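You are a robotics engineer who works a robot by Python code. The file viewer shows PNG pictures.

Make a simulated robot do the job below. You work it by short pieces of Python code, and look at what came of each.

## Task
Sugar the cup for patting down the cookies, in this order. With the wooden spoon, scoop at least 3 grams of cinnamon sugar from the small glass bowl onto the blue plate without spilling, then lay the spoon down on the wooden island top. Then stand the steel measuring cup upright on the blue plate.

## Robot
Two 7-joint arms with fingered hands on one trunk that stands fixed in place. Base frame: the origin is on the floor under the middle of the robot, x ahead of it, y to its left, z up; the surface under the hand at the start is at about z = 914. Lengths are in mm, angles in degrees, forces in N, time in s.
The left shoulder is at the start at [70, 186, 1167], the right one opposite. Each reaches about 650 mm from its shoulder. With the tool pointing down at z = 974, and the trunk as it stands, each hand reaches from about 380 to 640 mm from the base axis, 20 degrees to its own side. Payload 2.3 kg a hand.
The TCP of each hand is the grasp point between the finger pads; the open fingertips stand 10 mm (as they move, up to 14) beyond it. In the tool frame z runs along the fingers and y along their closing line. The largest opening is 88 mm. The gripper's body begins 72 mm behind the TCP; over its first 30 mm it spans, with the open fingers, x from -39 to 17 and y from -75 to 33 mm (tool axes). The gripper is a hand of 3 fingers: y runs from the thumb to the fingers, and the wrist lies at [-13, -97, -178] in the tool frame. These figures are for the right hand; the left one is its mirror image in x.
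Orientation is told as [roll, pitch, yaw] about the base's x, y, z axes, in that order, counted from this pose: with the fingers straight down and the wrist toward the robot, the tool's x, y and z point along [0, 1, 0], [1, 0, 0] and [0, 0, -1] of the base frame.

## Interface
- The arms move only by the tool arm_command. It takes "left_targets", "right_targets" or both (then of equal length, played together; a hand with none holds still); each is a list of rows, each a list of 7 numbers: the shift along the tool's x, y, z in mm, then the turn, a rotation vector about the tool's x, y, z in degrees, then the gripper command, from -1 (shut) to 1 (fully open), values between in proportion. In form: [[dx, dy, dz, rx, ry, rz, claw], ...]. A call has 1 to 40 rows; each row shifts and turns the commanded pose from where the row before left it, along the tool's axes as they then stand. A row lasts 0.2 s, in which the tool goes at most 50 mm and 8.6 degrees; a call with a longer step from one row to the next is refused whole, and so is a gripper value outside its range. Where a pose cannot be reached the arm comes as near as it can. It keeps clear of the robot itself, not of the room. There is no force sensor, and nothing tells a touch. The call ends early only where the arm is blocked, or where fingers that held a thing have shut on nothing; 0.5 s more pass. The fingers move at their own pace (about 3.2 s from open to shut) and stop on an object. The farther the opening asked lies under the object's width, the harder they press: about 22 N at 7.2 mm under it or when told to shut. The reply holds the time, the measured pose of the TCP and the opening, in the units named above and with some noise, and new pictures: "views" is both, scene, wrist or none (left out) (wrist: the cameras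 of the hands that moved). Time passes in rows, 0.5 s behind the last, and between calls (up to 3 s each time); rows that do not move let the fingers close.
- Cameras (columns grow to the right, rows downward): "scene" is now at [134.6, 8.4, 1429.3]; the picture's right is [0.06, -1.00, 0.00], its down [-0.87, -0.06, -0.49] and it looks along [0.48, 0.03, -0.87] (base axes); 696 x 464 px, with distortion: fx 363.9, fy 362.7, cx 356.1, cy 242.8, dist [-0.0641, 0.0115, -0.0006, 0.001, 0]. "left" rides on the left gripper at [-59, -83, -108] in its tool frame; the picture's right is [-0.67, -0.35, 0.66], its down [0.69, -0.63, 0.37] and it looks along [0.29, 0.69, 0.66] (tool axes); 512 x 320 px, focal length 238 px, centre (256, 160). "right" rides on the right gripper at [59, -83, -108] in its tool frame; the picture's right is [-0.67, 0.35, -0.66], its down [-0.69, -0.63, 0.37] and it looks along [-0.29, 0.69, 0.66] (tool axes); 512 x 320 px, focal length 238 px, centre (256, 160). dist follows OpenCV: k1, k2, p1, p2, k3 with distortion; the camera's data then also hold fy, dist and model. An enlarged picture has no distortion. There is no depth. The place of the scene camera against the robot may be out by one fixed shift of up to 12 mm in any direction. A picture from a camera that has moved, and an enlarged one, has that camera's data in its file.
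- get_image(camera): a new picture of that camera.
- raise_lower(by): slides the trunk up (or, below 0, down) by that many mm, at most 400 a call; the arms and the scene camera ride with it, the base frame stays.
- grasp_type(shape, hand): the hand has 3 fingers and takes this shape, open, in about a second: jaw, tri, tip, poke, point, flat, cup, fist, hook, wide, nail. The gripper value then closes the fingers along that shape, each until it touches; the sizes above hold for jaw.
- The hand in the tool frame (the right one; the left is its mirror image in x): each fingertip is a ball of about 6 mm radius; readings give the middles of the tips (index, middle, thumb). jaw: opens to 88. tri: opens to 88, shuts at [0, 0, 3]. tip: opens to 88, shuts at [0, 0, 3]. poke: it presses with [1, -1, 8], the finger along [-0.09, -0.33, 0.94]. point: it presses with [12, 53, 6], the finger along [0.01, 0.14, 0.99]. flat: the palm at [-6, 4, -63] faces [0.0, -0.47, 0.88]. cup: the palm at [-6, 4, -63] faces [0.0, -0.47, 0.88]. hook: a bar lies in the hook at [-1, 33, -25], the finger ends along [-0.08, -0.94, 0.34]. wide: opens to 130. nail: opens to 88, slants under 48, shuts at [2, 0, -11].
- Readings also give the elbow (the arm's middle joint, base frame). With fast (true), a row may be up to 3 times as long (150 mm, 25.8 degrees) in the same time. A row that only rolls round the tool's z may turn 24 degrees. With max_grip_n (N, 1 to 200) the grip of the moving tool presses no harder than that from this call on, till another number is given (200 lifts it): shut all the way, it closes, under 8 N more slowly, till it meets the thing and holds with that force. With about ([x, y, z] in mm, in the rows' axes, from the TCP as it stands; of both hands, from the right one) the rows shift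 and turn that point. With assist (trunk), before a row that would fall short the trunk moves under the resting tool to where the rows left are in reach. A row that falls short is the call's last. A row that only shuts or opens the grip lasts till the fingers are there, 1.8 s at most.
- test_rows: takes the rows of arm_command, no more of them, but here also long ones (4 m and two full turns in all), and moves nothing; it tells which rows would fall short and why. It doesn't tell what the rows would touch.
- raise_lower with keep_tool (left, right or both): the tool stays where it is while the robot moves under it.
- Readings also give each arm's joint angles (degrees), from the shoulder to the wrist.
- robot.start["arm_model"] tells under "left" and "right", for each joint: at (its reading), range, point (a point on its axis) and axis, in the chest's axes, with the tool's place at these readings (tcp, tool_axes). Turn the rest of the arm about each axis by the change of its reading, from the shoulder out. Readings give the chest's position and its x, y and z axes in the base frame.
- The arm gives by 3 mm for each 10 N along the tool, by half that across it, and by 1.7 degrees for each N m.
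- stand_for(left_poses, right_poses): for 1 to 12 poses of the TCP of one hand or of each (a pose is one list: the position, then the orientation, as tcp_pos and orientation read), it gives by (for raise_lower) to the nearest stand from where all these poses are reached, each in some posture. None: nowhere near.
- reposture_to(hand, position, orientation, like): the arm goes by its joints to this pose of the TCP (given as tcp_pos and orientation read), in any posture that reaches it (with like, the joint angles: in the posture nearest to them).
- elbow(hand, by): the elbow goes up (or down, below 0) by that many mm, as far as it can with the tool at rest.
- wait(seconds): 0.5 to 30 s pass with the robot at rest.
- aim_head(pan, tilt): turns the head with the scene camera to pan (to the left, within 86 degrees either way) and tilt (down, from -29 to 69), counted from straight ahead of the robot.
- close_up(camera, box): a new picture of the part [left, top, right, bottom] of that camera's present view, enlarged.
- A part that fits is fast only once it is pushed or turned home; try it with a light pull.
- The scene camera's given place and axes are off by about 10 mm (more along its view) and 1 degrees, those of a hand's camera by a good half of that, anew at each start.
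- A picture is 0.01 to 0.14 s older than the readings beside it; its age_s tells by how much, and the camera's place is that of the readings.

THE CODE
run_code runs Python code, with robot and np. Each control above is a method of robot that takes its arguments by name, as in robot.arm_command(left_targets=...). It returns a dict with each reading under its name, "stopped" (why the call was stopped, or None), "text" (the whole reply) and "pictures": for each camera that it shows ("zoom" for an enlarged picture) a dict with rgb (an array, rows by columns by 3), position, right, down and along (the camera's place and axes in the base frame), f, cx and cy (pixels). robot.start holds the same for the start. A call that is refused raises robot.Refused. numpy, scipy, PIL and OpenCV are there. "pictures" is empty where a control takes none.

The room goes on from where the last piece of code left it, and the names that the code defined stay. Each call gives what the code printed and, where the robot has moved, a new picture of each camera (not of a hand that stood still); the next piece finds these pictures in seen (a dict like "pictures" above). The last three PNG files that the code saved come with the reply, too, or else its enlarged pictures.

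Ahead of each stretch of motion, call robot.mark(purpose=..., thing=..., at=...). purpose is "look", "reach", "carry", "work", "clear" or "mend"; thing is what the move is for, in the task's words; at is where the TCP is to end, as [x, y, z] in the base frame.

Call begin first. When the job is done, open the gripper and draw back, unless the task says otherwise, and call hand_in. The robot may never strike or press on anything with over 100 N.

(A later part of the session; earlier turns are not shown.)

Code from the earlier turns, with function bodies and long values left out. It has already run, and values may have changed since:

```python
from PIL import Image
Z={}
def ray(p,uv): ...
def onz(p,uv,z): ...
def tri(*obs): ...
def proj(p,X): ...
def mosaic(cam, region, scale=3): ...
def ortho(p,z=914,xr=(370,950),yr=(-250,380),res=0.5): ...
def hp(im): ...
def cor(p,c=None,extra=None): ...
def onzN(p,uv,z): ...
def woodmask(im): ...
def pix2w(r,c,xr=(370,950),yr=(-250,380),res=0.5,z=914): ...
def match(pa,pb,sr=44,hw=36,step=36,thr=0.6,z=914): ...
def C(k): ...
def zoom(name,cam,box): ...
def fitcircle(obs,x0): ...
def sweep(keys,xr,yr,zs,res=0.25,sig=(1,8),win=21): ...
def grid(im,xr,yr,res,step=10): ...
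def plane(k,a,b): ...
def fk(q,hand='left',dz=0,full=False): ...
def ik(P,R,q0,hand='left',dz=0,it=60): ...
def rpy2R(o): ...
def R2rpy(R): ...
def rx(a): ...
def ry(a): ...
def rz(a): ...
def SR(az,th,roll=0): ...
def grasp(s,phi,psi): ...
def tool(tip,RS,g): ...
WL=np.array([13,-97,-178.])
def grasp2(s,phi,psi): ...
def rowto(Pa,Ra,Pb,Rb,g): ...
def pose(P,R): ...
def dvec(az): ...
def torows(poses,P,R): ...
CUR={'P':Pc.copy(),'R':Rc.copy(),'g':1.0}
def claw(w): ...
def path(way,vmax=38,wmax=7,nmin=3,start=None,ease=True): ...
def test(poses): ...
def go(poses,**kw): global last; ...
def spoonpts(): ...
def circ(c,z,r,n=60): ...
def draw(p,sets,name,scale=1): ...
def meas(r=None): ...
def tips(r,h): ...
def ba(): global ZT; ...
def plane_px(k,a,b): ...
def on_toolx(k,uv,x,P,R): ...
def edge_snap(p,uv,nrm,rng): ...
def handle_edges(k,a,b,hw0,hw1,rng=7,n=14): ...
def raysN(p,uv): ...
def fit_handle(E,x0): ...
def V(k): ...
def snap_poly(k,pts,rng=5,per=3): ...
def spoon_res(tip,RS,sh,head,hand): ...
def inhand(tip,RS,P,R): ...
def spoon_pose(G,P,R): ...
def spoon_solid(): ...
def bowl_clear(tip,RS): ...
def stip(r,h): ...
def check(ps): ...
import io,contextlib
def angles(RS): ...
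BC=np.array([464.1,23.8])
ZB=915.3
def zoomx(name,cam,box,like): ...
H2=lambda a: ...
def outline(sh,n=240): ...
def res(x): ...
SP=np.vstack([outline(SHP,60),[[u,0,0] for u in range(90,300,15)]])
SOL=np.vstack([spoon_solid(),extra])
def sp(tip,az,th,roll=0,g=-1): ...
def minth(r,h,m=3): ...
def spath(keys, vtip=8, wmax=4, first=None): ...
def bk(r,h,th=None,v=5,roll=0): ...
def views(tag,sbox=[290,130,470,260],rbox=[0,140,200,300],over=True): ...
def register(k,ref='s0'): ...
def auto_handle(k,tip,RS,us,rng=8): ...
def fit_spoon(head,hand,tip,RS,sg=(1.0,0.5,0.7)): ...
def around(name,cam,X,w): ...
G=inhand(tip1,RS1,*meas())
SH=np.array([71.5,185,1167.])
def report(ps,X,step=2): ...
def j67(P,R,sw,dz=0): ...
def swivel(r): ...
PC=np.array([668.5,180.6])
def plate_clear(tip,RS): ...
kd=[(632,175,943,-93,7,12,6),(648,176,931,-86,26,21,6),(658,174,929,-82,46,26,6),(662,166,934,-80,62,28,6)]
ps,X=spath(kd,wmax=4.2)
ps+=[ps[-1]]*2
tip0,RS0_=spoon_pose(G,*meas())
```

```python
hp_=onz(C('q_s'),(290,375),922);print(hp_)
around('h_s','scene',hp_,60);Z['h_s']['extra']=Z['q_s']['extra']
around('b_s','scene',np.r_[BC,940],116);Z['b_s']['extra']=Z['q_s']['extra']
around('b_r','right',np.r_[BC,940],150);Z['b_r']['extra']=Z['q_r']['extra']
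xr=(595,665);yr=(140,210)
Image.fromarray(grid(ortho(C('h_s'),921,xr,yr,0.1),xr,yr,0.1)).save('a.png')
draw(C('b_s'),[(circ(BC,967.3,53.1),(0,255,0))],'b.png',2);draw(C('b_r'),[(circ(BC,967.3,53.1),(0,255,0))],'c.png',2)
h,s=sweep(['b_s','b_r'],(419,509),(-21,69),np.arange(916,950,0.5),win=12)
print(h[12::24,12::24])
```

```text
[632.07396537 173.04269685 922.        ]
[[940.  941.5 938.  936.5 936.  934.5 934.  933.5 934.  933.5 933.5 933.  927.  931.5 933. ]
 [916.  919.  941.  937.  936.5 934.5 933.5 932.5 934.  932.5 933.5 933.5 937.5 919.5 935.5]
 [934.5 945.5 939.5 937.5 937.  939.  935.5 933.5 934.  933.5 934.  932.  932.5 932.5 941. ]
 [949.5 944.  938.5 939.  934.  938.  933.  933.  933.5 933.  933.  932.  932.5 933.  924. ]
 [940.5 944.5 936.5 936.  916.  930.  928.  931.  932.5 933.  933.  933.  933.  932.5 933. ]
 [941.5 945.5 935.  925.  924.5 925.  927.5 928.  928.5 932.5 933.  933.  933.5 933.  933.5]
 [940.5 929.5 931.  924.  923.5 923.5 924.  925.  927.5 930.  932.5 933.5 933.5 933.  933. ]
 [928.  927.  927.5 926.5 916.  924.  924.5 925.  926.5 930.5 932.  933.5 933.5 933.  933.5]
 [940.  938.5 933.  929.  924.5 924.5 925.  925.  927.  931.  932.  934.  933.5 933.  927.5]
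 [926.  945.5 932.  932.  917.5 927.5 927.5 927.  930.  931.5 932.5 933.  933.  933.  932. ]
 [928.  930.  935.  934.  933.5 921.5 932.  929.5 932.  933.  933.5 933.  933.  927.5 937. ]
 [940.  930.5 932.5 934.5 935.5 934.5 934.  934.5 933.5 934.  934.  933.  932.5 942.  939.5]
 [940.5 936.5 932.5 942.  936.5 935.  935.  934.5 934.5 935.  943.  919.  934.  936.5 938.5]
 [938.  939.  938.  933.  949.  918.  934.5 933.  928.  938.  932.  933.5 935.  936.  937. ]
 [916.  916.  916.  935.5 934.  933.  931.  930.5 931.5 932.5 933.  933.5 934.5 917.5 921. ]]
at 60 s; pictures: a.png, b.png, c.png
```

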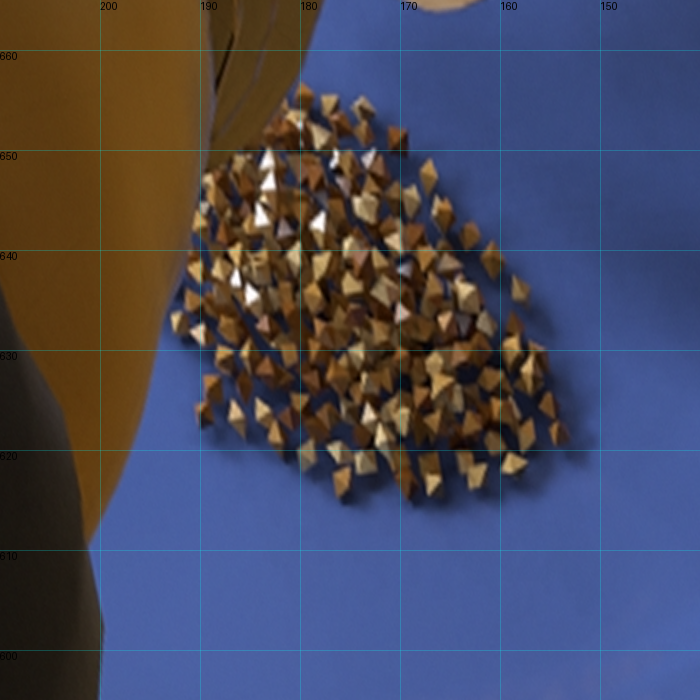

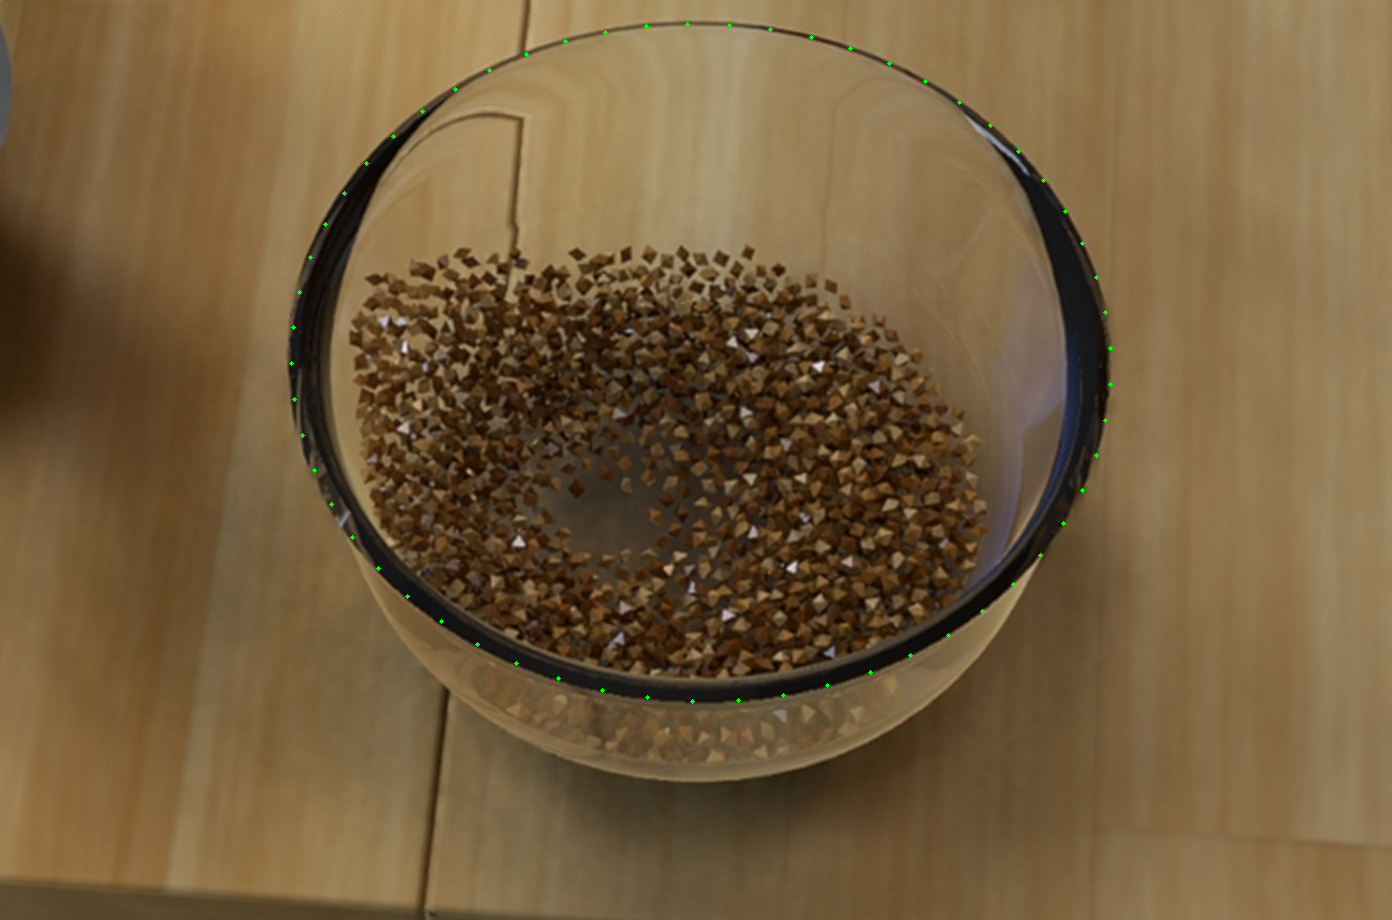

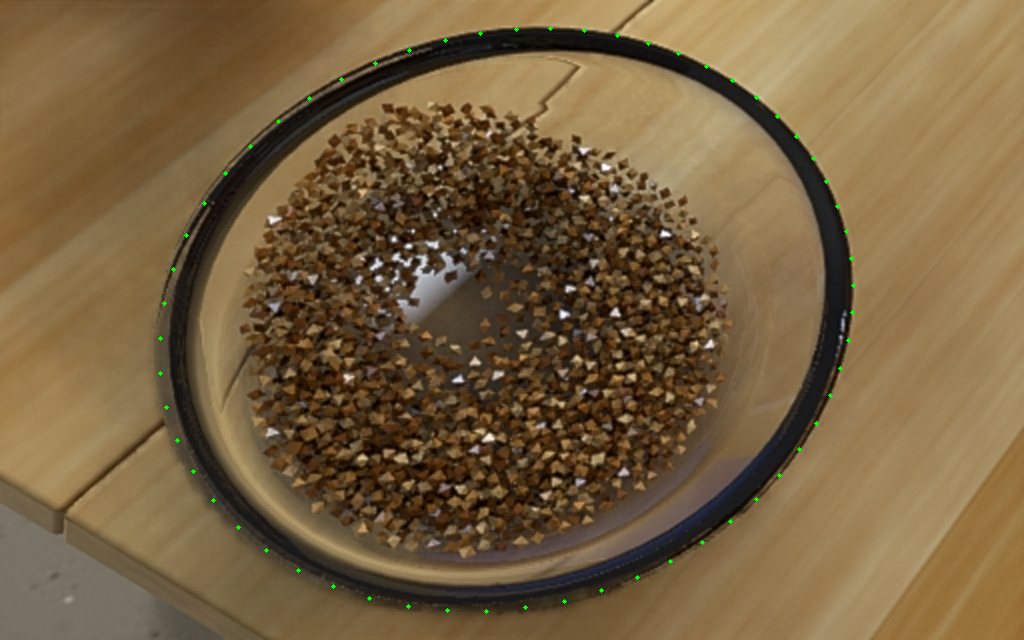

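```python
head=[('q_l',snap_poly('q_l',[(340,498),(300,535),(268,580),(250,625)],3)),('q_l',snap_poly('q_l',[(357,633),(385,597),(408,562),(420,530)],3)),
('q_r',snap_poly('q_r',[(485,217),(460,231),(443,247)],3)),('q_r',snap_poly('q_r',[(437,300),(455,313),(490,311),(530,295),(565,272)],3)),('q_s',snap_poly('q_s',[(301,315),(315,329),(338,321),(360,288),(376,245),(381,210)],3))]
hand=[auto_handle('q_s',tip0,RS0_,[130,160],6),auto_handle('q_r',tip0,RS0_,[145,205],6),auto_handle('q_l',tip0,RS0_,[145,250],14)]
tip1,RS1=fit_spoon(head,hand,tip0,RS0_);print(tip1,angles(RS1))
G=inhand(tip1,RS1,*meas());print('wrist in spoon frame',G[0]+G[1]@WL)
OFF=CUR['P']-meas()[0];ROFF=CUR['R']@meas()[1].T
PROF=np.array([(0,6.5),(26,6.5),(33,9),(37.5,13.5),(41,19),(44.5,29),(47.5,40),(50,52),(53.2,52)])
AZ=-135
kr=[(640,150,975,-85,50,20,20),(545,85,1003,-105,33,6,24),np.r_[stip(-12,80),-130,42,0,20],np.r_[stip(8,58),AZ,57,0,14]]
ps,X=spath(kr,wmax=7);check(ps)
fut=[bk(18,24,64),bk(14,10,63),bk(3,8),bk(-10,8),bk(-21,8),bk(-28,10),bk(-36.5,19),bk(-43,40),bk(-43,68,-4),(495,56,1003,-133,-8,2),(540,100,1012,-115,-9,2),(590,148,1003,-100,-8,3),(620,172,968,-97,-4,5)]
fp=[sp(k[:3],*k[3:6]) for k in fut]
test(ps+fp)
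for (P,R,g),x in list(zip(ps,X))[::3]+list(zip(fp,fut)): print(np.round(x[:6]),P.round(),np.linalg.norm(P+R@WL-SH).round(),(P+R@WL).round(),[j67(P,R,sw) for sw in (40,20,0,-20,-40)])
```

```text
change [0.05 0.85 1.65 1.16 2.64 1.58]
q_l [ 0.2  0.1 -0.2 -0.1 -0.1 -0.   0.  -0.2 -0.3 -0.1 -0.1 -0.2]
q_l [ 0.  -0.1 -0.2 -0.1  0.1  0.8  1.2]
q_r [0.2 0.2 0.2 0.1 0.3 0.2 0.3 0.1 0.2]
q_r [ 0.1 -0.1  0.1 -0.2 -0.1 -0.1 -0.1 -0.2 -0.3 -0.4 -0.2 -0.   0.3  0.5  0.3]
q_s [-0.5  0.   0.2  0.  -0.   0.1  0.   0.1 -0.  -0.2 -0.   0.  -0.3 -0.1  0.3  1.6]
q_s [ 0.  -0.2  0.  -0.  -0.  -0.1 -0.1  0.1 -0.1  0.1  0.  -0.2 -0.  -0.  -0.   0.2  0.2  0.   0.   0.1 -0.1 -0.1 -0.1 -0. ]
q_r [-0.  -0.1 -0.1  0.  -0.  -0.1  0.  -0.2 -0.  -0.1 -0.1 -0.  -0.1 -0.1 -0.3 -2.9 -0.2 -0.2 -0.5 -0.4 -0. ]
q_l [ 0.1  1.4  0.1  0.   0.1  0.   0.1  0.   0.1  0.   0.1  0.  -0.  -0.1  0.1  0.2  0.3  0.3  0.3  0.2  0.3  0.2  0.3  0.2  0.2  0.2  0.3  0.1]
[655.51583546 167.39129123 937.25195988] [-75.   60.3  25.1]
handle at tool x=0 [ 0.   -1.29  1.11] s 123.0 dir [-0.992  0.068  0.105] tip [122.   -9.7 -11.9] normal [-0.1    0.077 -0.992]
wrist in spoon frame [  84.71455472 -106.65349839  169.02424328]
handle to right hand 20
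[[ 655.  652.  645.  636.  621.  601.  579.  558.  540.  522.  505.  489.  476.  468.  462.  459.  458.]
 [ 168.  165.  158.  149.  137.  124.  110.   96.   84.   71.   59.   47.   38.   30.   24.   21.   20.]
 [ 942.  953.  968.  979.  987.  994.  999. 1002. 1003. 1002. 1001.  999.  996.  992.  983.  976.  973.]]
30 rows: every row is in reach
[655. 166. 942. -76.  59.  25.] [ 670.  109. 1049.] 420.0 [ 481.  178. 1071.] [(26, -323), (22, -342), (18, -6), (15, -35), (14, -71)]
[636. 146. 978. -87.  48.  19.] [ 641.   69. 1072.] 409.0 [ 479.  178. 1125.] [(11, -312), (6, -19), (11, -87), (19, -111), (27, -126)]
[579. 107. 999. -98.  36.  10.] [ 566.   13. 1073.] 380.0 [ 449.  148. 1169.] [(3, -182), (13, -118), (26, -121), (38, -128), (49, -136)]
[ 522.   69. 1002. -112.   34.    4.] [ 485.  -22. 1072.] 354.0 [ 422.  135. 1184.] [(13, -199), (19, -152), (33, -140), (47, -140), (61, -143)]
[ 476.   35.  996. -129.   41.    0.] [ 419.  -34. 1078.] 354.0 [ 423.  142. 1179.] [(33, -218), (33, -191), (40, -171), (52, -161), (66, -158)]
[ 459.   19.  976. -135.   55.    0.] [ 411.  -28. 1078.] 378.0 [ 448.  162. 1142.] [(51, -223), (47, -207), (50, -191), (57, -178), (68, -170)]
[ 451.   11.  939. -135.   64.    0.] [ 415.  -24. 1051.] 395.0 [ 458.  171. 1089.] [(58, -226), (54, -214), (55, -200), (60, -188), (68, -179)]
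[ 454.   14.  925. -135.   63.    0.] [ 417.  -23. 1036.] 398.0 [ 459.  172. 1077.] [(59, -228), (55, -215), (55, -202), (60, -190), (68, -182)]
[ 462.   22.  923. -135.   55.    0.] [ 414.  -25. 1025.] 388.0 [ 451.  164. 1089.] [(51, -230), (48, -215), (50, -200), (57, -188), (67, -180)]
[ 471.   31.  923. -135.   46.    0.] [ 412.  -27. 1012.] 376.0 [ 440.  153. 1102.] [(42, -232), (40, -213), (45, -195), (54, -183), (66, -177)]
[ 479.   39.  923. -135.   39.    0.] [ 413.  -26. 1002.] 369.0 [ 433.  146. 1107.] [(36, -232), (36, -209), (42, -191), (53, -180), (66, -176)]
[ 484.   44.  925. -135.   34.    0.] [413. -26. 995.] 362.0 [ 427.  140. 1112.] [(31, -231), (32, -205), (40, -187), (52, -178), (66, -175)]
[ 490.   50.  934. -135.   26.    0.] [413. -26. 991.] 351.0 [ 415.  128. 1123.] [(24, -226), (28, -194), (39, -178), (53, -172), (67, -172)]
[ 495.   54.  955. -135.   13.    0.] [411. -28. 985.] 329.0 [ 389.  102. 1139.] [(13, -191), (26, -163), (41, -159), (56, -161), (71, -166)]
[ 495.   54.  983. -135.   -4.    0.] [409. -30. 976.] 306.0 [ 352.   66. 1146.] [(21, -121), (36, -133), (51, -142), (66, -151), (79, -162)]
[ 495   56 1003 -133   -8    2] [413. -31. 988.] 298.0 [ 341.   59. 1155.] [(26, -111), (41, -126), (55, -137), (69, -148), (82, -159)]
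[ 540  100 1012 -115   -9    2] [490.  -8. 994.] 347.0 [ 393.   53. 1162.] [(33, -116), (47, -124), (59, -133), (71, -142), (80, -154)]
[ 590  148 1003 -100   -8    3] [570.  31. 988.] 405.0 [ 459.   67. 1153.] [(34, -129), (45, -132), (54, -137), (62, -145), (69, -153)]
[620 172 968 -97  -4   5] [606.  53. 961.] 429.0 [ 489.   96. 1121.] [(28, -145), (35, -145), (42, -148), (48, -153), (53, -160)]
at 60 s; pictures: scene
```

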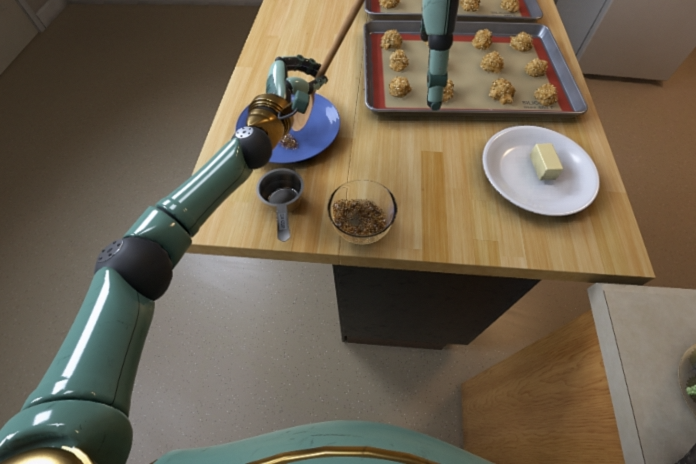

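```python
kr=[(638,148,972,-85,48,19,20),(545,85,992,-106,30,6,24),np.r_[stip(-12,72),-131,38,0,20],np.r_[stip(8,55),AZ,56,0,14]]
ps,X=spath(kr,wmax=7);check(ps)
kd=[(632,175,943,-93,7,12,6),(648,176,931,-86,26,21,6),(658,174,929,-82,46,26,6),(662,166,934,-80,62,28,6),(560,240,1000,-60,25,10),(440,290,990,-20,5,0),(400,303,925,0,1,-5)]
fp2=[sp(k[:3],*k[3:6]) for k in kd]
if test(ps+fp+fp2):
    robot.mark(purpose='carry',thing='wooden spoon, back to the small glass bowl',at=[float(v) for v in ps[-1][0].round()])
    go(ps)
```

```text
handle to right hand 25
[[655. 652. 645. 635. 620. 599. 577. 555. 537. 518. 500. 484. 473. 466. 461. 459. 458.]
 [168. 164. 157. 148. 136. 123. 108.  94.  82.  68.  55.  44.  35.  28.  23.  21.  20.]
 [942. 951. 965. 974. 980. 985. 989. 991. 992. 991. 990. 989. 987. 983. 977. 972. 970.]]
37 rows: every row is in reach
t: 64.5
left_tcp_pos: [410.8, -29.1, 1071.8]
left_orientation: [-62.2, -5.7, -43.5]
left_finger_gap: 8.2
left_shape: jaw
left_fingertips: [[-5.4, 8.8, 3.1], [8.7, 6.7, 3.4], [0.4, -12.3, 1.9]]
left_joint angles: [111.8, 21.8, 41.8, 76.7, 33.8, -50.8, -47.1]
left_elbow: [279.3, 255.5, 1231.1]
right_tcp_pos: [454.1, -38.4, 1220.3]
right_orientation: [-0.1, 0.0, -0.1]
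right_finger_gap: 87.7
right_shape: jaw
right_fingertips: [[4.5, 49.0, 1.3], [-8.2, 50.2, 3.3], [-0.1, -49.6, 1.4]]
right_joint angles: [162.9, -10.4, 21.2, 69.8, -13.5, -56.9, 28.3]
right_elbow: [156.6, -135.1, 1375.3]
left joints allow a turn about the tool's z of: [40.0, -100.0]
trunk travel left (down, up): [-725.0, 115.0]
chest position: [5.5, 0.6, 1166.8]
chest axes: [[1.0, 0.0, -0.0053], [0.0, 1.0, -0.001], [0.0053, 0.001, 1.0]]
head pan, tilt: [3.7, 60.7]
stopped None aim [411.5, -27.6, 1073.3, -62.3, -5.8, -43.7]
at 65 s; pictures: scene, left
```

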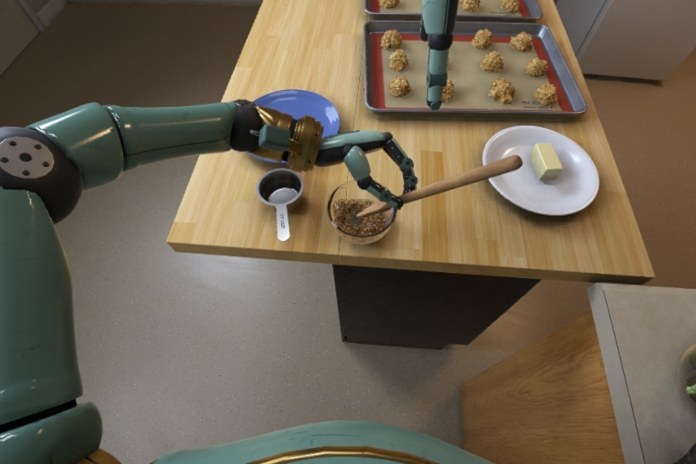

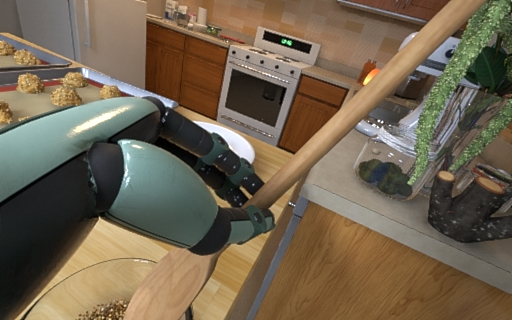

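```python
tip0,RS0_=spoon_pose(G,*meas());print(tip0,angles(RS0_))
Z['q_s']=mosaic('scene',[290,110,540,260],4);Z['q_r']=mosaic('right',[0,110,220,320],4);Z['q_l']=mosaic('left',[0,0,512,320],2)
for k in ['q_s','q_r','q_l']: register(k)
for k,n in [('q_l','a.png'),('q_s','b.png'),('q_r','c.png')]: draw(C(k),[(tip0+SP[::2]@RS0_.T,(255,0,0))],n,1)
```

```text
[457.60142379  19.40561485 968.92766082] [-135.    56.2    0. ]
q_s 386 [ 0.23 -0.39 -0.17 -0.04 -0.03  0.02]
q_r 320 [-1.4  -0.72 -0.15  0.19  0.02  0.03]
q_l 12 [-0.12 -0.2  -0.06  0.12 -0.09 -0.  ]
at 65 s; pictures: a.png, b.png, c.png
```

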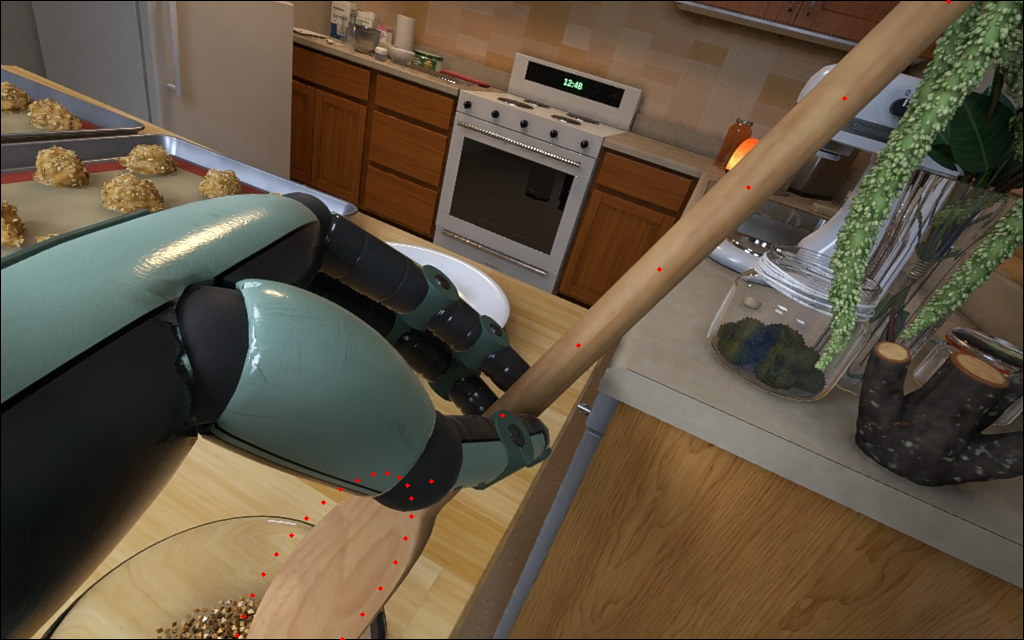

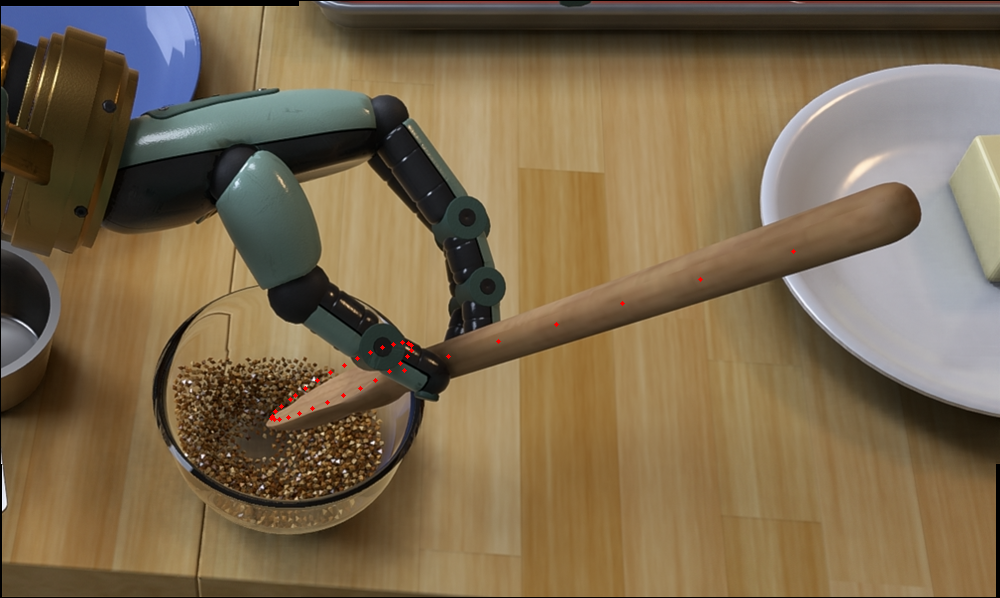

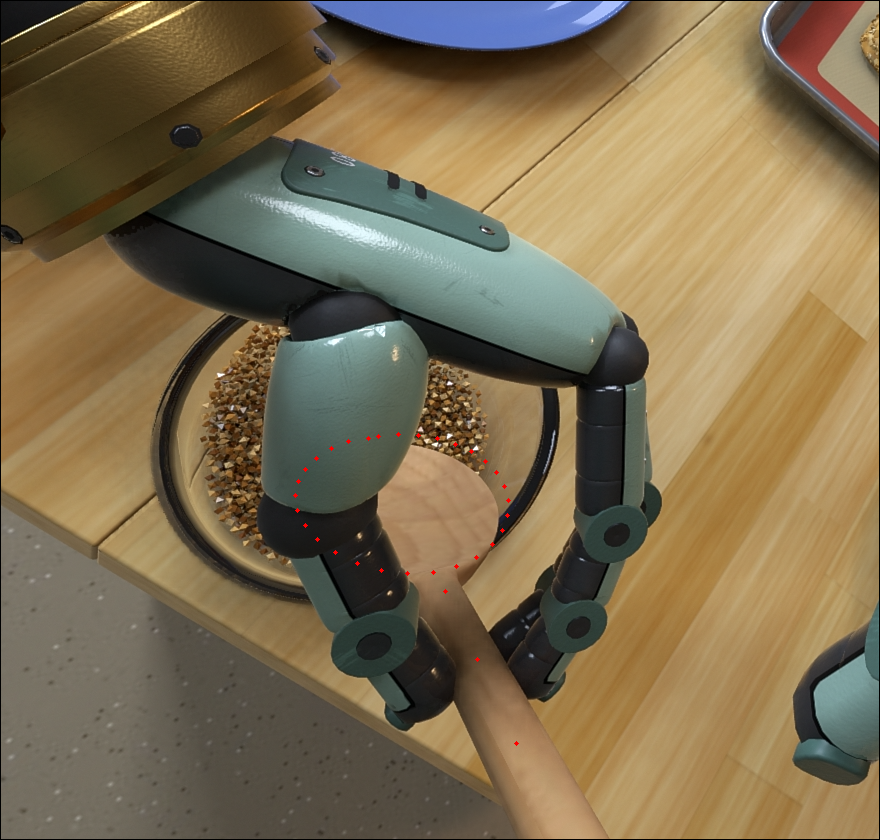

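```python
head=[('q_l',snap_poly('q_l',[(345,499),(308,535),(275,580),(253,622)],3)),('q_l',snap_poly('q_l',[(362,632),(385,600),(405,566),(418,535)],3)),
('q_r',snap_poly('q_r',[(420,447),(455,458),(485,483),(498,515)],3)),('q_s',snap_poly('q_s',[(345,367),(312,389),(280,411),(267,421),(268,426)],3))]
hand=[auto_handle('q_s',tip0,RS0_,[145,280],12),auto_handle('q_r',tip0,RS0_,[140,172],9),auto_handle('q_l',tip0,RS0_,[145,250],10)]
tip1,RS1=fit_spoon(head,hand,tip0,RS0_);print(tip1,angles(RS1))
G=inhand(tip1,RS1,*meas());print('wrist in spoon frame',G[0]+G[1]@WL)
OFF=CUR['P']-meas()[0];ROFF=CUR['R']@meas()[1].T
keys=[bk(18,26,65,11),bk(14,11,63),bk(5,8.3),bk(-10,8.3),bk(-21,8.5),bk(-28,10.5)]
ps,X=spath(keys)
for x in X: print(x.round(1),np.round(bowl_clear(x[:3],SR(*x[3:])),1))
test(ps)
```

```text
change [ 1.01 -1.02 -0.7  -1.58 -0.46  1.54]
q_l [-0.1 -0.1 -0.3 -0.2 -0.2 -0.3 -0.3 -0.1 -0.3 -0.3 -0.2 -0. ]
q_l [-0.   0.1  0.2  0.2  0.4  0.8  0.9  1.1  1.   1.   0.9]
q_r [-0.1  0.   0.  -0.1 -0.   0.2 -0.  -0.1  0.   0.1  0.3]
q_s [ 0.3  0.1  0.3  0.1  0.4  0.1 -0.1  0.1  0.2  0.5  0.3  0.1]
q_s [-0.1 -0.2 -0.1 -0.2 -0.3 -0.3 -0.4 -0.4 -0.4 -0.4 -0.5 -0.5 -0.6 -0.6  0.5  0.4  0.2  0.2  0.1  0.1 -0.  -0.1  0.  -0.1 -0.2 -0.2 -0.3 -0.3]
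q_r [-3.2 -0.9 -0.8 -0.9 -0.8 -0.8 -0.8 -0.8 -0.8  0.8 -0.1 -0.  -0.   0.   0.  -0.1 -0.1 -0.1  0.   0.   0.  -0.2  0. ]
q_l [ 0.4 -1.8  0.5  0.5  0.5  0.6  0.5  0.3  3.1  0.5  2.6  0.5  0.5 -0.1 -0.2 -0.3 -0.2 -0.3 -0.2  1.4 -0.4 -0.5 -0.5 -0.6 -0.7  0.4 -0.5]
[453.13394907  21.09936265 968.88784594] [-132.2   56.6   -3.9]
handle at tool x=0 [ 0.   -2.41  1.75] s 122.0 dir [-0.99   0.095  0.1  ] tip [120.8 -14.  -10.4] normal [-0.09   0.104 -0.991]
wrist in spoon frame [  82.17650981 -109.19162514  167.08581664]
[ 452.8   19.7  965.9 -132.6   57.7   -3.4] [24.  26.7]
[ 452.2   16.6  959.1 -133.4   60.3   -2.2] [20.1 21.4]
[ 451.6   12.8  949.4 -134.5   63.5   -0.7] [15. 15.]
[ 451.4   11.1  941.2 -135.    65.     0. ] [12.3 11.1]
[ 451.7   11.4  935.  -135.    64.8    0. ] [11.3  8.6]
[ 452.7   12.4  929.9 -135.    64.1    0. ] [8.9 6.4]
[ 454.    13.7  926.6 -135.    63.1    0. ] [5.5 4.9]
[ 456.7   16.4  924.5 -135.    60.6    0. ] [3.6 4.3]
[ 460.6   20.3  923.6 -135.    56.5    0. ] [2.7 3.4]
[ 464.    23.7  923.6 -135.    52.7    0. ] [2.8 3.5]
[ 467.6   27.3  923.6 -135.    48.7    0. ] [2.9 3.3]
[ 471.1   30.8  923.6 -135.    45.1    0. ] [3.  3.1]
[ 474.6   34.3  923.6 -135.    42.     0. ] [3.1 3.2]
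[ 478.1   37.8  923.8 -135.    39.2    0. ] [3.3 3.2]
[ 481.2   40.9  924.4 -135.    36.5    0. ] [3.9 4. ]
[ 483.1   42.8  925.4 -135.    34.7    0. ] [4.  3.8]
[ 483.9   43.6  925.8 -135.    34.     0. ] [4.  3.5]
17 rows: every row is in reach
at 65 s; pictures: scene
```

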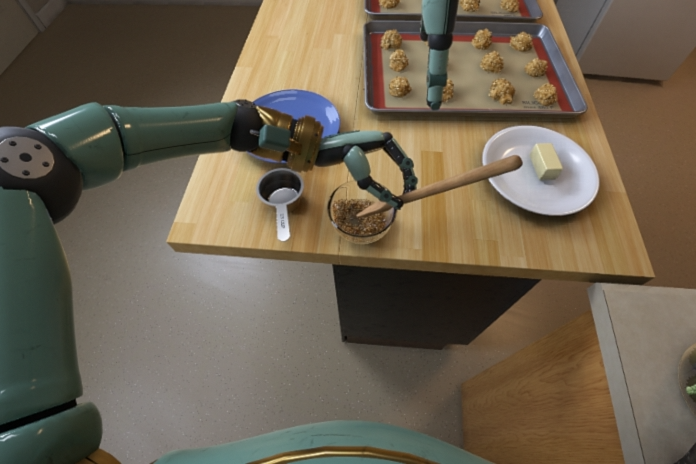

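```python
robot.mark(purpose='work',thing='cinnamon sugar in the small glass bowl',at=[float(v) for v in ps[-1][0].round()])
go(ps)
```

```text
t: 68.3
left_tcp_pos: [415.1, -29.7, 997.3]
left_orientation: [-39.5, -8.2, -46.6]
left_finger_gap: 8.2
left_shape: jaw
left_fingertips: [[-5.4, 8.8, 3.1], [8.7, 6.7, 3.4], [1.0, -11.3, 2.3]]
left_joint angles: [111.0, 19.8, 40.3, 84.2, 27.8, -31.3, -62.2]
left_elbow: [282.4, 248.5, 1229.2]
right_tcp_pos: [454.1, -38.6, 1220.2]
right_orientation: [-0.1, 0.1, -0.1]
right_finger_gap: 87.7
right_shape: jaw
right_fingertips: [[4.5, 49.0, 1.3], [-8.2, 50.2, 3.3], [-0.1, -49.6, 1.4]]
right_joint angles: [162.9, -10.4, 21.2, 69.7, -13.5, -56.9, 28.3]
right_elbow: [156.6, -135.1, 1375.3]
left joints allow a turn about the tool's z of: [50.0, -50.0]
trunk travel left (down, up): [-725.0, 115.0]
chest position: [5.7, 1.3, 1166.9]
chest axes: [[1.0, 0.0, -0.0052], [0.0, 1.0, -0.0007], [0.0052, 0.0007, 1.0]]
head pan, tilt: [3.7, 60.7]
stopped None aim [415.5, -27.3, 997.2, -39.5, -8.1, -46.4]
at 68 s; pictures: scene, left
```

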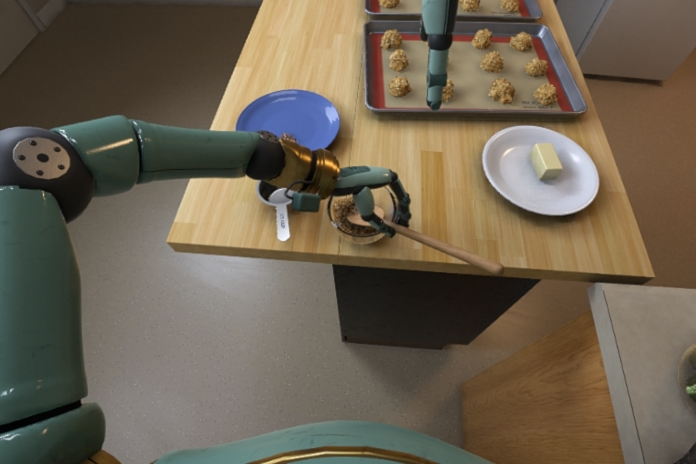

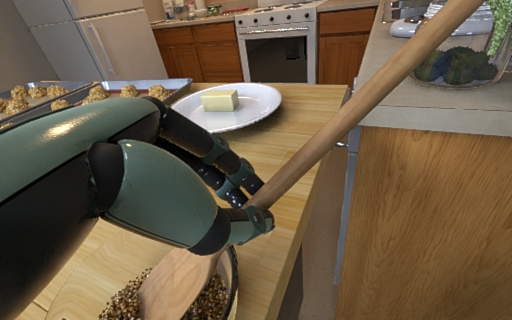

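```python
tip0,RS0_=spoon_pose(G,*meas());print(tip0,angles(RS0_))
ex={k:Z[k].get('extra',np.zeros(6)) for k in ['q_s','q_r','q_l']}
zoom('q_s','scene',[300,130,532,285]);zoom('q_r','right',[10,170,250,320]);zoom('q_l','left',[100,220,260,320]);zoom('q_l2','left',[200,0,512,200])
register('q_s');register('q_r')
for k,n in [('q_l','a.png'),('q_s','b.png'),('q_r','c.png')]: draw(C(k),[(tip0+SP@RS0_.T,(0,0,255)),(circ(BC,967.3,53.1),(0,255,0))],n,2)
```

```text
[484.83613107  41.87495141 927.17903978] [-135.5   34.1    0.2]
q_s 408 [ 0.06 -0.06 -0.01 -0.   -0.01  0.  ]
q_r 298 [-0.31 -0.33 -0.48  0.19 -0.05  0.16]
at 70 s; pictures: a.png, b.png, c.png
```

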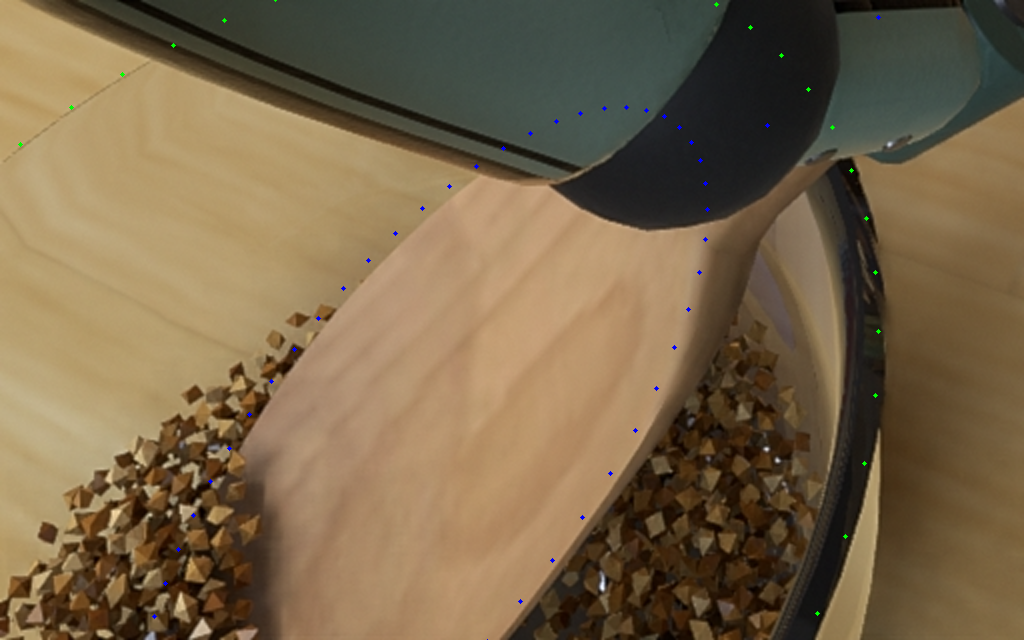

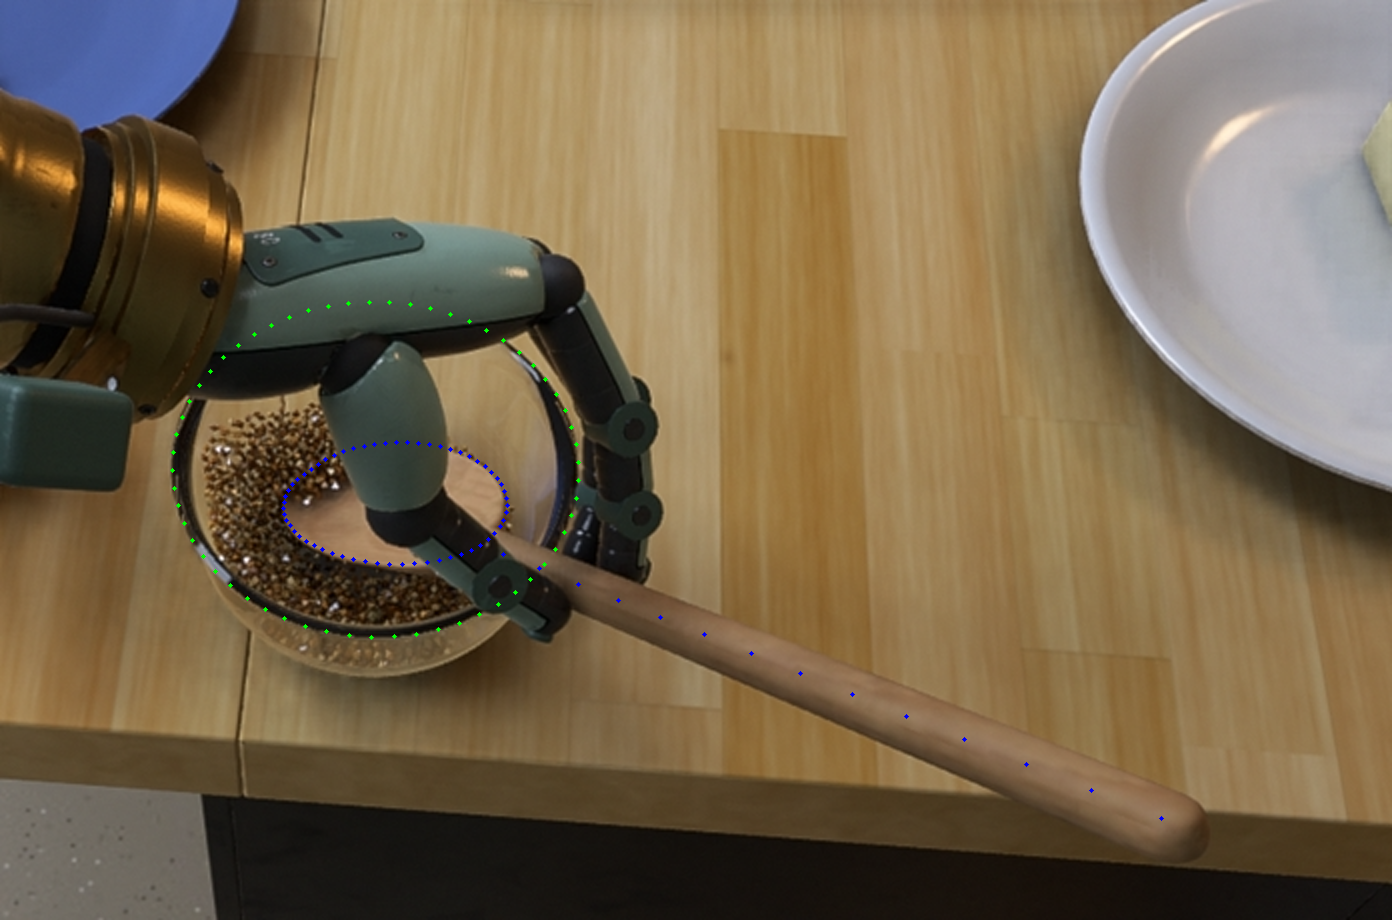

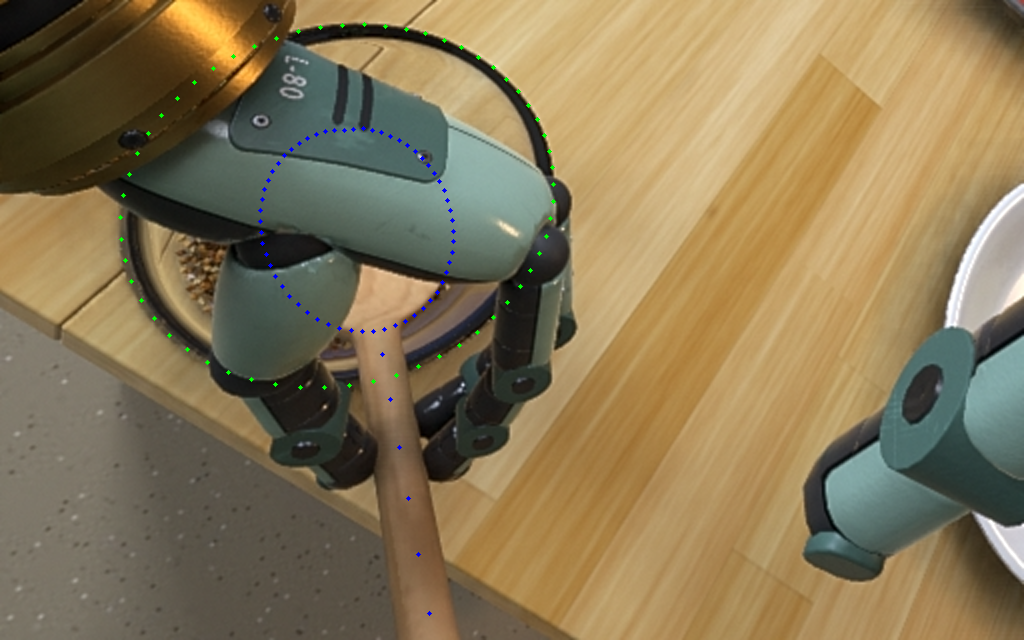

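```python
head=[('q_l',snap_poly('q_l',H2([(465,190),(400,240),(330,322),(255,425)]),3)),('q_l',snap_poly('q_l',H2([(505,630),(565,555),(630,462),(680,360)]),3)),('q_s',snap_poly('q_s',H2([(297,537),(330,557),(380,566),(420,568)]),2)),('q_s',snap_poly('q_s',H2([(450,451),(480,465),(502,490),(507,510)]),2))]
hand=[auto_handle('q_s',tip0,RS0_,[140,280],5),auto_handle('q_r',tip0,RS0_,[138,165],6),auto_handle('q_l2',tip0,RS0_,[145,250],12)]
with contextlib.redirect_stdout(io.StringIO()): tip1,RS1=fit_spoon(head,hand,tip0,RS0_)
d=dvec(AZ);r_=(tip1[:2]-BC)@d[:2];print(tip1,angles(RS1),'r',r_,'lat',np.cross(d,np.r_[tip1[:2]-BC,0])[2],'h',tip1[2]-ZB)
G=inhand(tip1,RS1,*meas())
OFF=CUR['P']-meas()[0];ROFF=CUR['R']@meas()[1].T
keys=[bk(-32.5,11.5,v=4),bk(-37.5,19,v=4),bk(-41,30,v=4),bk(-43.5,41,v=4),bk(-44.5,53,v=4),bk(-43,72,-6,v=4)]
ps,X=spath(keys,wmax=3)
cl=np.array([bowl_clear(x[:3],SR(*x[3:])) for x in X]);print(cl.T.round(1))
if test(ps) and cl.min()>1 and np.linalg.norm(tip1-tip0)<6:
    robot.mark(purpose='work',thing='cinnamon sugar in the small glass bowl',at=[float(v) for v in ps[-1][0].round()]);go(ps)
```

```text
[484.31488206  41.48206689 926.23617201] [-135.8   34.4    0.1] r -26.79718958602419 lat 1.7909707806417554 h 10.936172010078621
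handle at tool x=0 [ 0.   -2.99  2.32] s 122.0 dir [-0.991  0.092  0.095] tip [120.9 -14.3  -9.3] normal [-0.085  0.107 -0.991]
[[ 4.4  3.7  2.1  2.3  2.8  2.8  3.1  3.3  3.4  3.7  4.   4.4  5.   6.1  8.9 12.4 15.7 18.8 20.8 21.7]
 [ 4.   4.1  3.5  3.2  3.2  3.   3.1  3.2  3.4  3.7  3.8  3.7  3.6  3.5  3.6  3.7  3.8  4.   4.1  4.1]]
20 rows: every row is in reach
t: 78.5
left_tcp_pos: [410.7, -33.6, 977.3]
left_orientation: [1.0, -5.2, -50.6]
left_finger_gap: 8.2
left_shape: jaw
left_fingertips: [[-5.4, 8.8, 3.1], [8.7, 6.7, 3.4], [1.0, -11.3, 2.3]]
left_joint angles: [130.4, 1.7, 34.6, 107.1, 24.3, 8.9, -62.4]
left_elbow: [254.9, 179.5, 1302.6]
right_tcp_pos: [452.3, -40.1, 1218.8]
right_orientation: [-0.1, 0.0, -0.1]
right_finger_gap: 87.7
right_shape: jaw
right_fingertips: [[4.5, 49.0, 1.3], [-8.2, 50.2, 3.3], [-0.1, -49.6, 1.4]]
right_joint angles: [162.8, -10.4, 21.2, 69.6, -13.6, -56.9, 28.2]
right_elbow: [155.8, -137.0, 1374.3]
left joints allow a turn about the tool's z of: [90.0, -40.0]
trunk travel left (down, up): [-725.0, 115.0]
chest position: [5.8, 0.8, 1165.4]
chest axes: [[1.0, 0.0, -0.0048], [0.0, 1.0, -0.0001], [0.0048, 0.0001, 1.0]]
head pan, tilt: [3.7, 60.7]
stopped None aim [410.8, -31.3, 977.1, 1.1, -5.5, -50.8]
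at 79 s; pictures: scene, left
```

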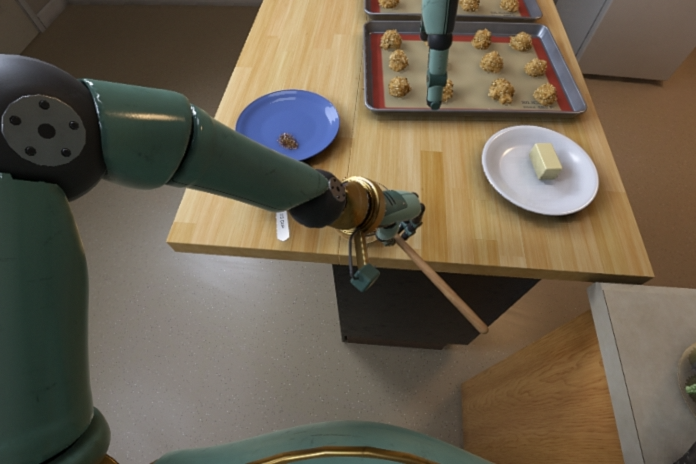

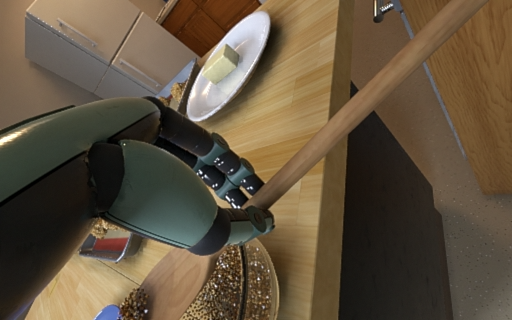

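```python
tip0,RS0_=spoon_pose(G,*meas());hc=tip0+42*RS0_[:,0];print(tip0,angles(RS0_))
Z['w_s']=mosaic('scene',[220,70,520,345],3);Z['w_r']=mosaic('right',[0,10,260,300],3);register('w_s');register('w_r')
around('q_r','right',hc,140);zoom('q_l','left',[100,235,236,320]);zoom('q_l2','left',[200,0,512,200]);Z['q_r']['extra']=Z['w_r']['extra']
around('h_s','scene',hp_,60);Z['h_s']['extra']=Z['w_s']['extra'];around('h_r','right',hp_,64);Z['h_r']['extra']=Z['w_r']['extra']
for k,n in [('q_l','a.png'),('q_r','b.png')]: draw(C(k),[(tip0+SP@RS0_.T,(0,0,255))],n,2)
xr=(600,665);yr=(140,205)
Image.fromarray(np.hstack([grid(ortho(C(k),922,xr,yr,0.1),xr,yr,0.1) for k in ['h_s','h_r']])).save('c.png')
h,s=sweep(['h_s','h_r'],(610,660),(148,198),np.arange(916,935,0.5),win=8)
print(h[10::16,10::16]);print(s[10::16,10::16].round(1))
```

```text
[494.32228091  54.79645185 987.35164814] [-134.7   -5.9   -0.4]
w_s 726 [ 0.22  0.01  0.02 -0.   -0.02  0.01]
w_r 755 [ 0.04 -1.34  0.95  0.01  0.03  0.03]
[[922.5 923.  923.  923.5 923.5 922.5 922.5 921.5 918.5 923.  925.5 922.5]
 [923.5 923.5 923.  923.5 923.5 923.  923.  922.5 922.5 916.  927.5 925.5]
 [922.5 923.5 924.  925.  925.  923.5 923.5 923.  923.  921.5 916.  927.5]
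 [923.  923.  924.5 921.  927.5 916.  924.5 923.5 923.  923.  921.  918.5]
 [921.5 924.  925.  927.5 929.  929.  926.  924.  923.5 922.5 922.5 916. ]
 [922.5 923.5 925.5 928.5 930.  928.5 928.  926.  924.5 923.  922.5 921.5]
 [922.  923.  924.5 928.  928.5 929.  929.5 928.5 926.  925.5 922.5 921.5]
 [922.5 923.  924.  925.5 927.  928.5 929.5 927.5 927.  923.5 923.5 923. ]
 [922.  922.5 924.  925.  926.  928.5 927.5 927.5 926.5 924.  924.  923. ]
 [922.  922.5 923.  923.  923.  924.  925.  925.  926.  923.5 923.  923. ]
 [922.  921.5 922.  922.5 922.  922.5 924.5 925.5 923.  923.  923.  921.5]
 [922.5 922.  921.  921.  921.5 922.  921.5 922.5 923.  923.  923.  922. ]]
[[0.7 0.9 0.9 0.9 0.8 0.9 0.9 0.9 0.8 0.5 0.4 0.4]
 [0.8 0.9 0.8 0.7 0.8 0.8 0.9 0.9 0.9 0.7 0.3 0.3]
 [0.9 0.8 0.6 0.3 0.4 0.5 0.8 0.9 0.9 0.9 0.5 0.2]
 [0.8 0.7 0.5 0.4 0.4 0.4 0.7 0.9 0.9 0.9 0.9 0.4]
 [0.6 0.6 0.6 0.6 0.7 0.4 0.5 0.7 0.8 0.9 0.9 0.8]
 [0.8 0.7 0.6 0.6 0.7 0.6 0.7 0.5 0.7 0.8 0.8 0.9]
 [0.9 0.8 0.7 0.6 0.7 0.8 0.8 0.5 0.7 0.6 0.8 0.9]
 [0.9 0.8 0.7 0.8 0.7 0.8 0.8 0.6 0.7 0.7 0.8 0.8]
 [0.9 0.8 0.8 0.8 0.6 0.6 0.7 0.6 0.7 0.8 0.8 0.8]
 [0.9 0.9 0.9 0.9 0.8 0.7 0.7 0.8 0.7 0.8 0.9 0.9]
 [0.8 0.9 0.9 0.9 0.9 0.9 0.6 0.8 0.9 0.9 0.9 0.9]
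 [0.4 0.9 0.9 0.9 0.9 0.9 0.9 0.9 0.9 0.9 0.9 1. ]]
at 79 s; pictures: a.png, b.png, c.png
```

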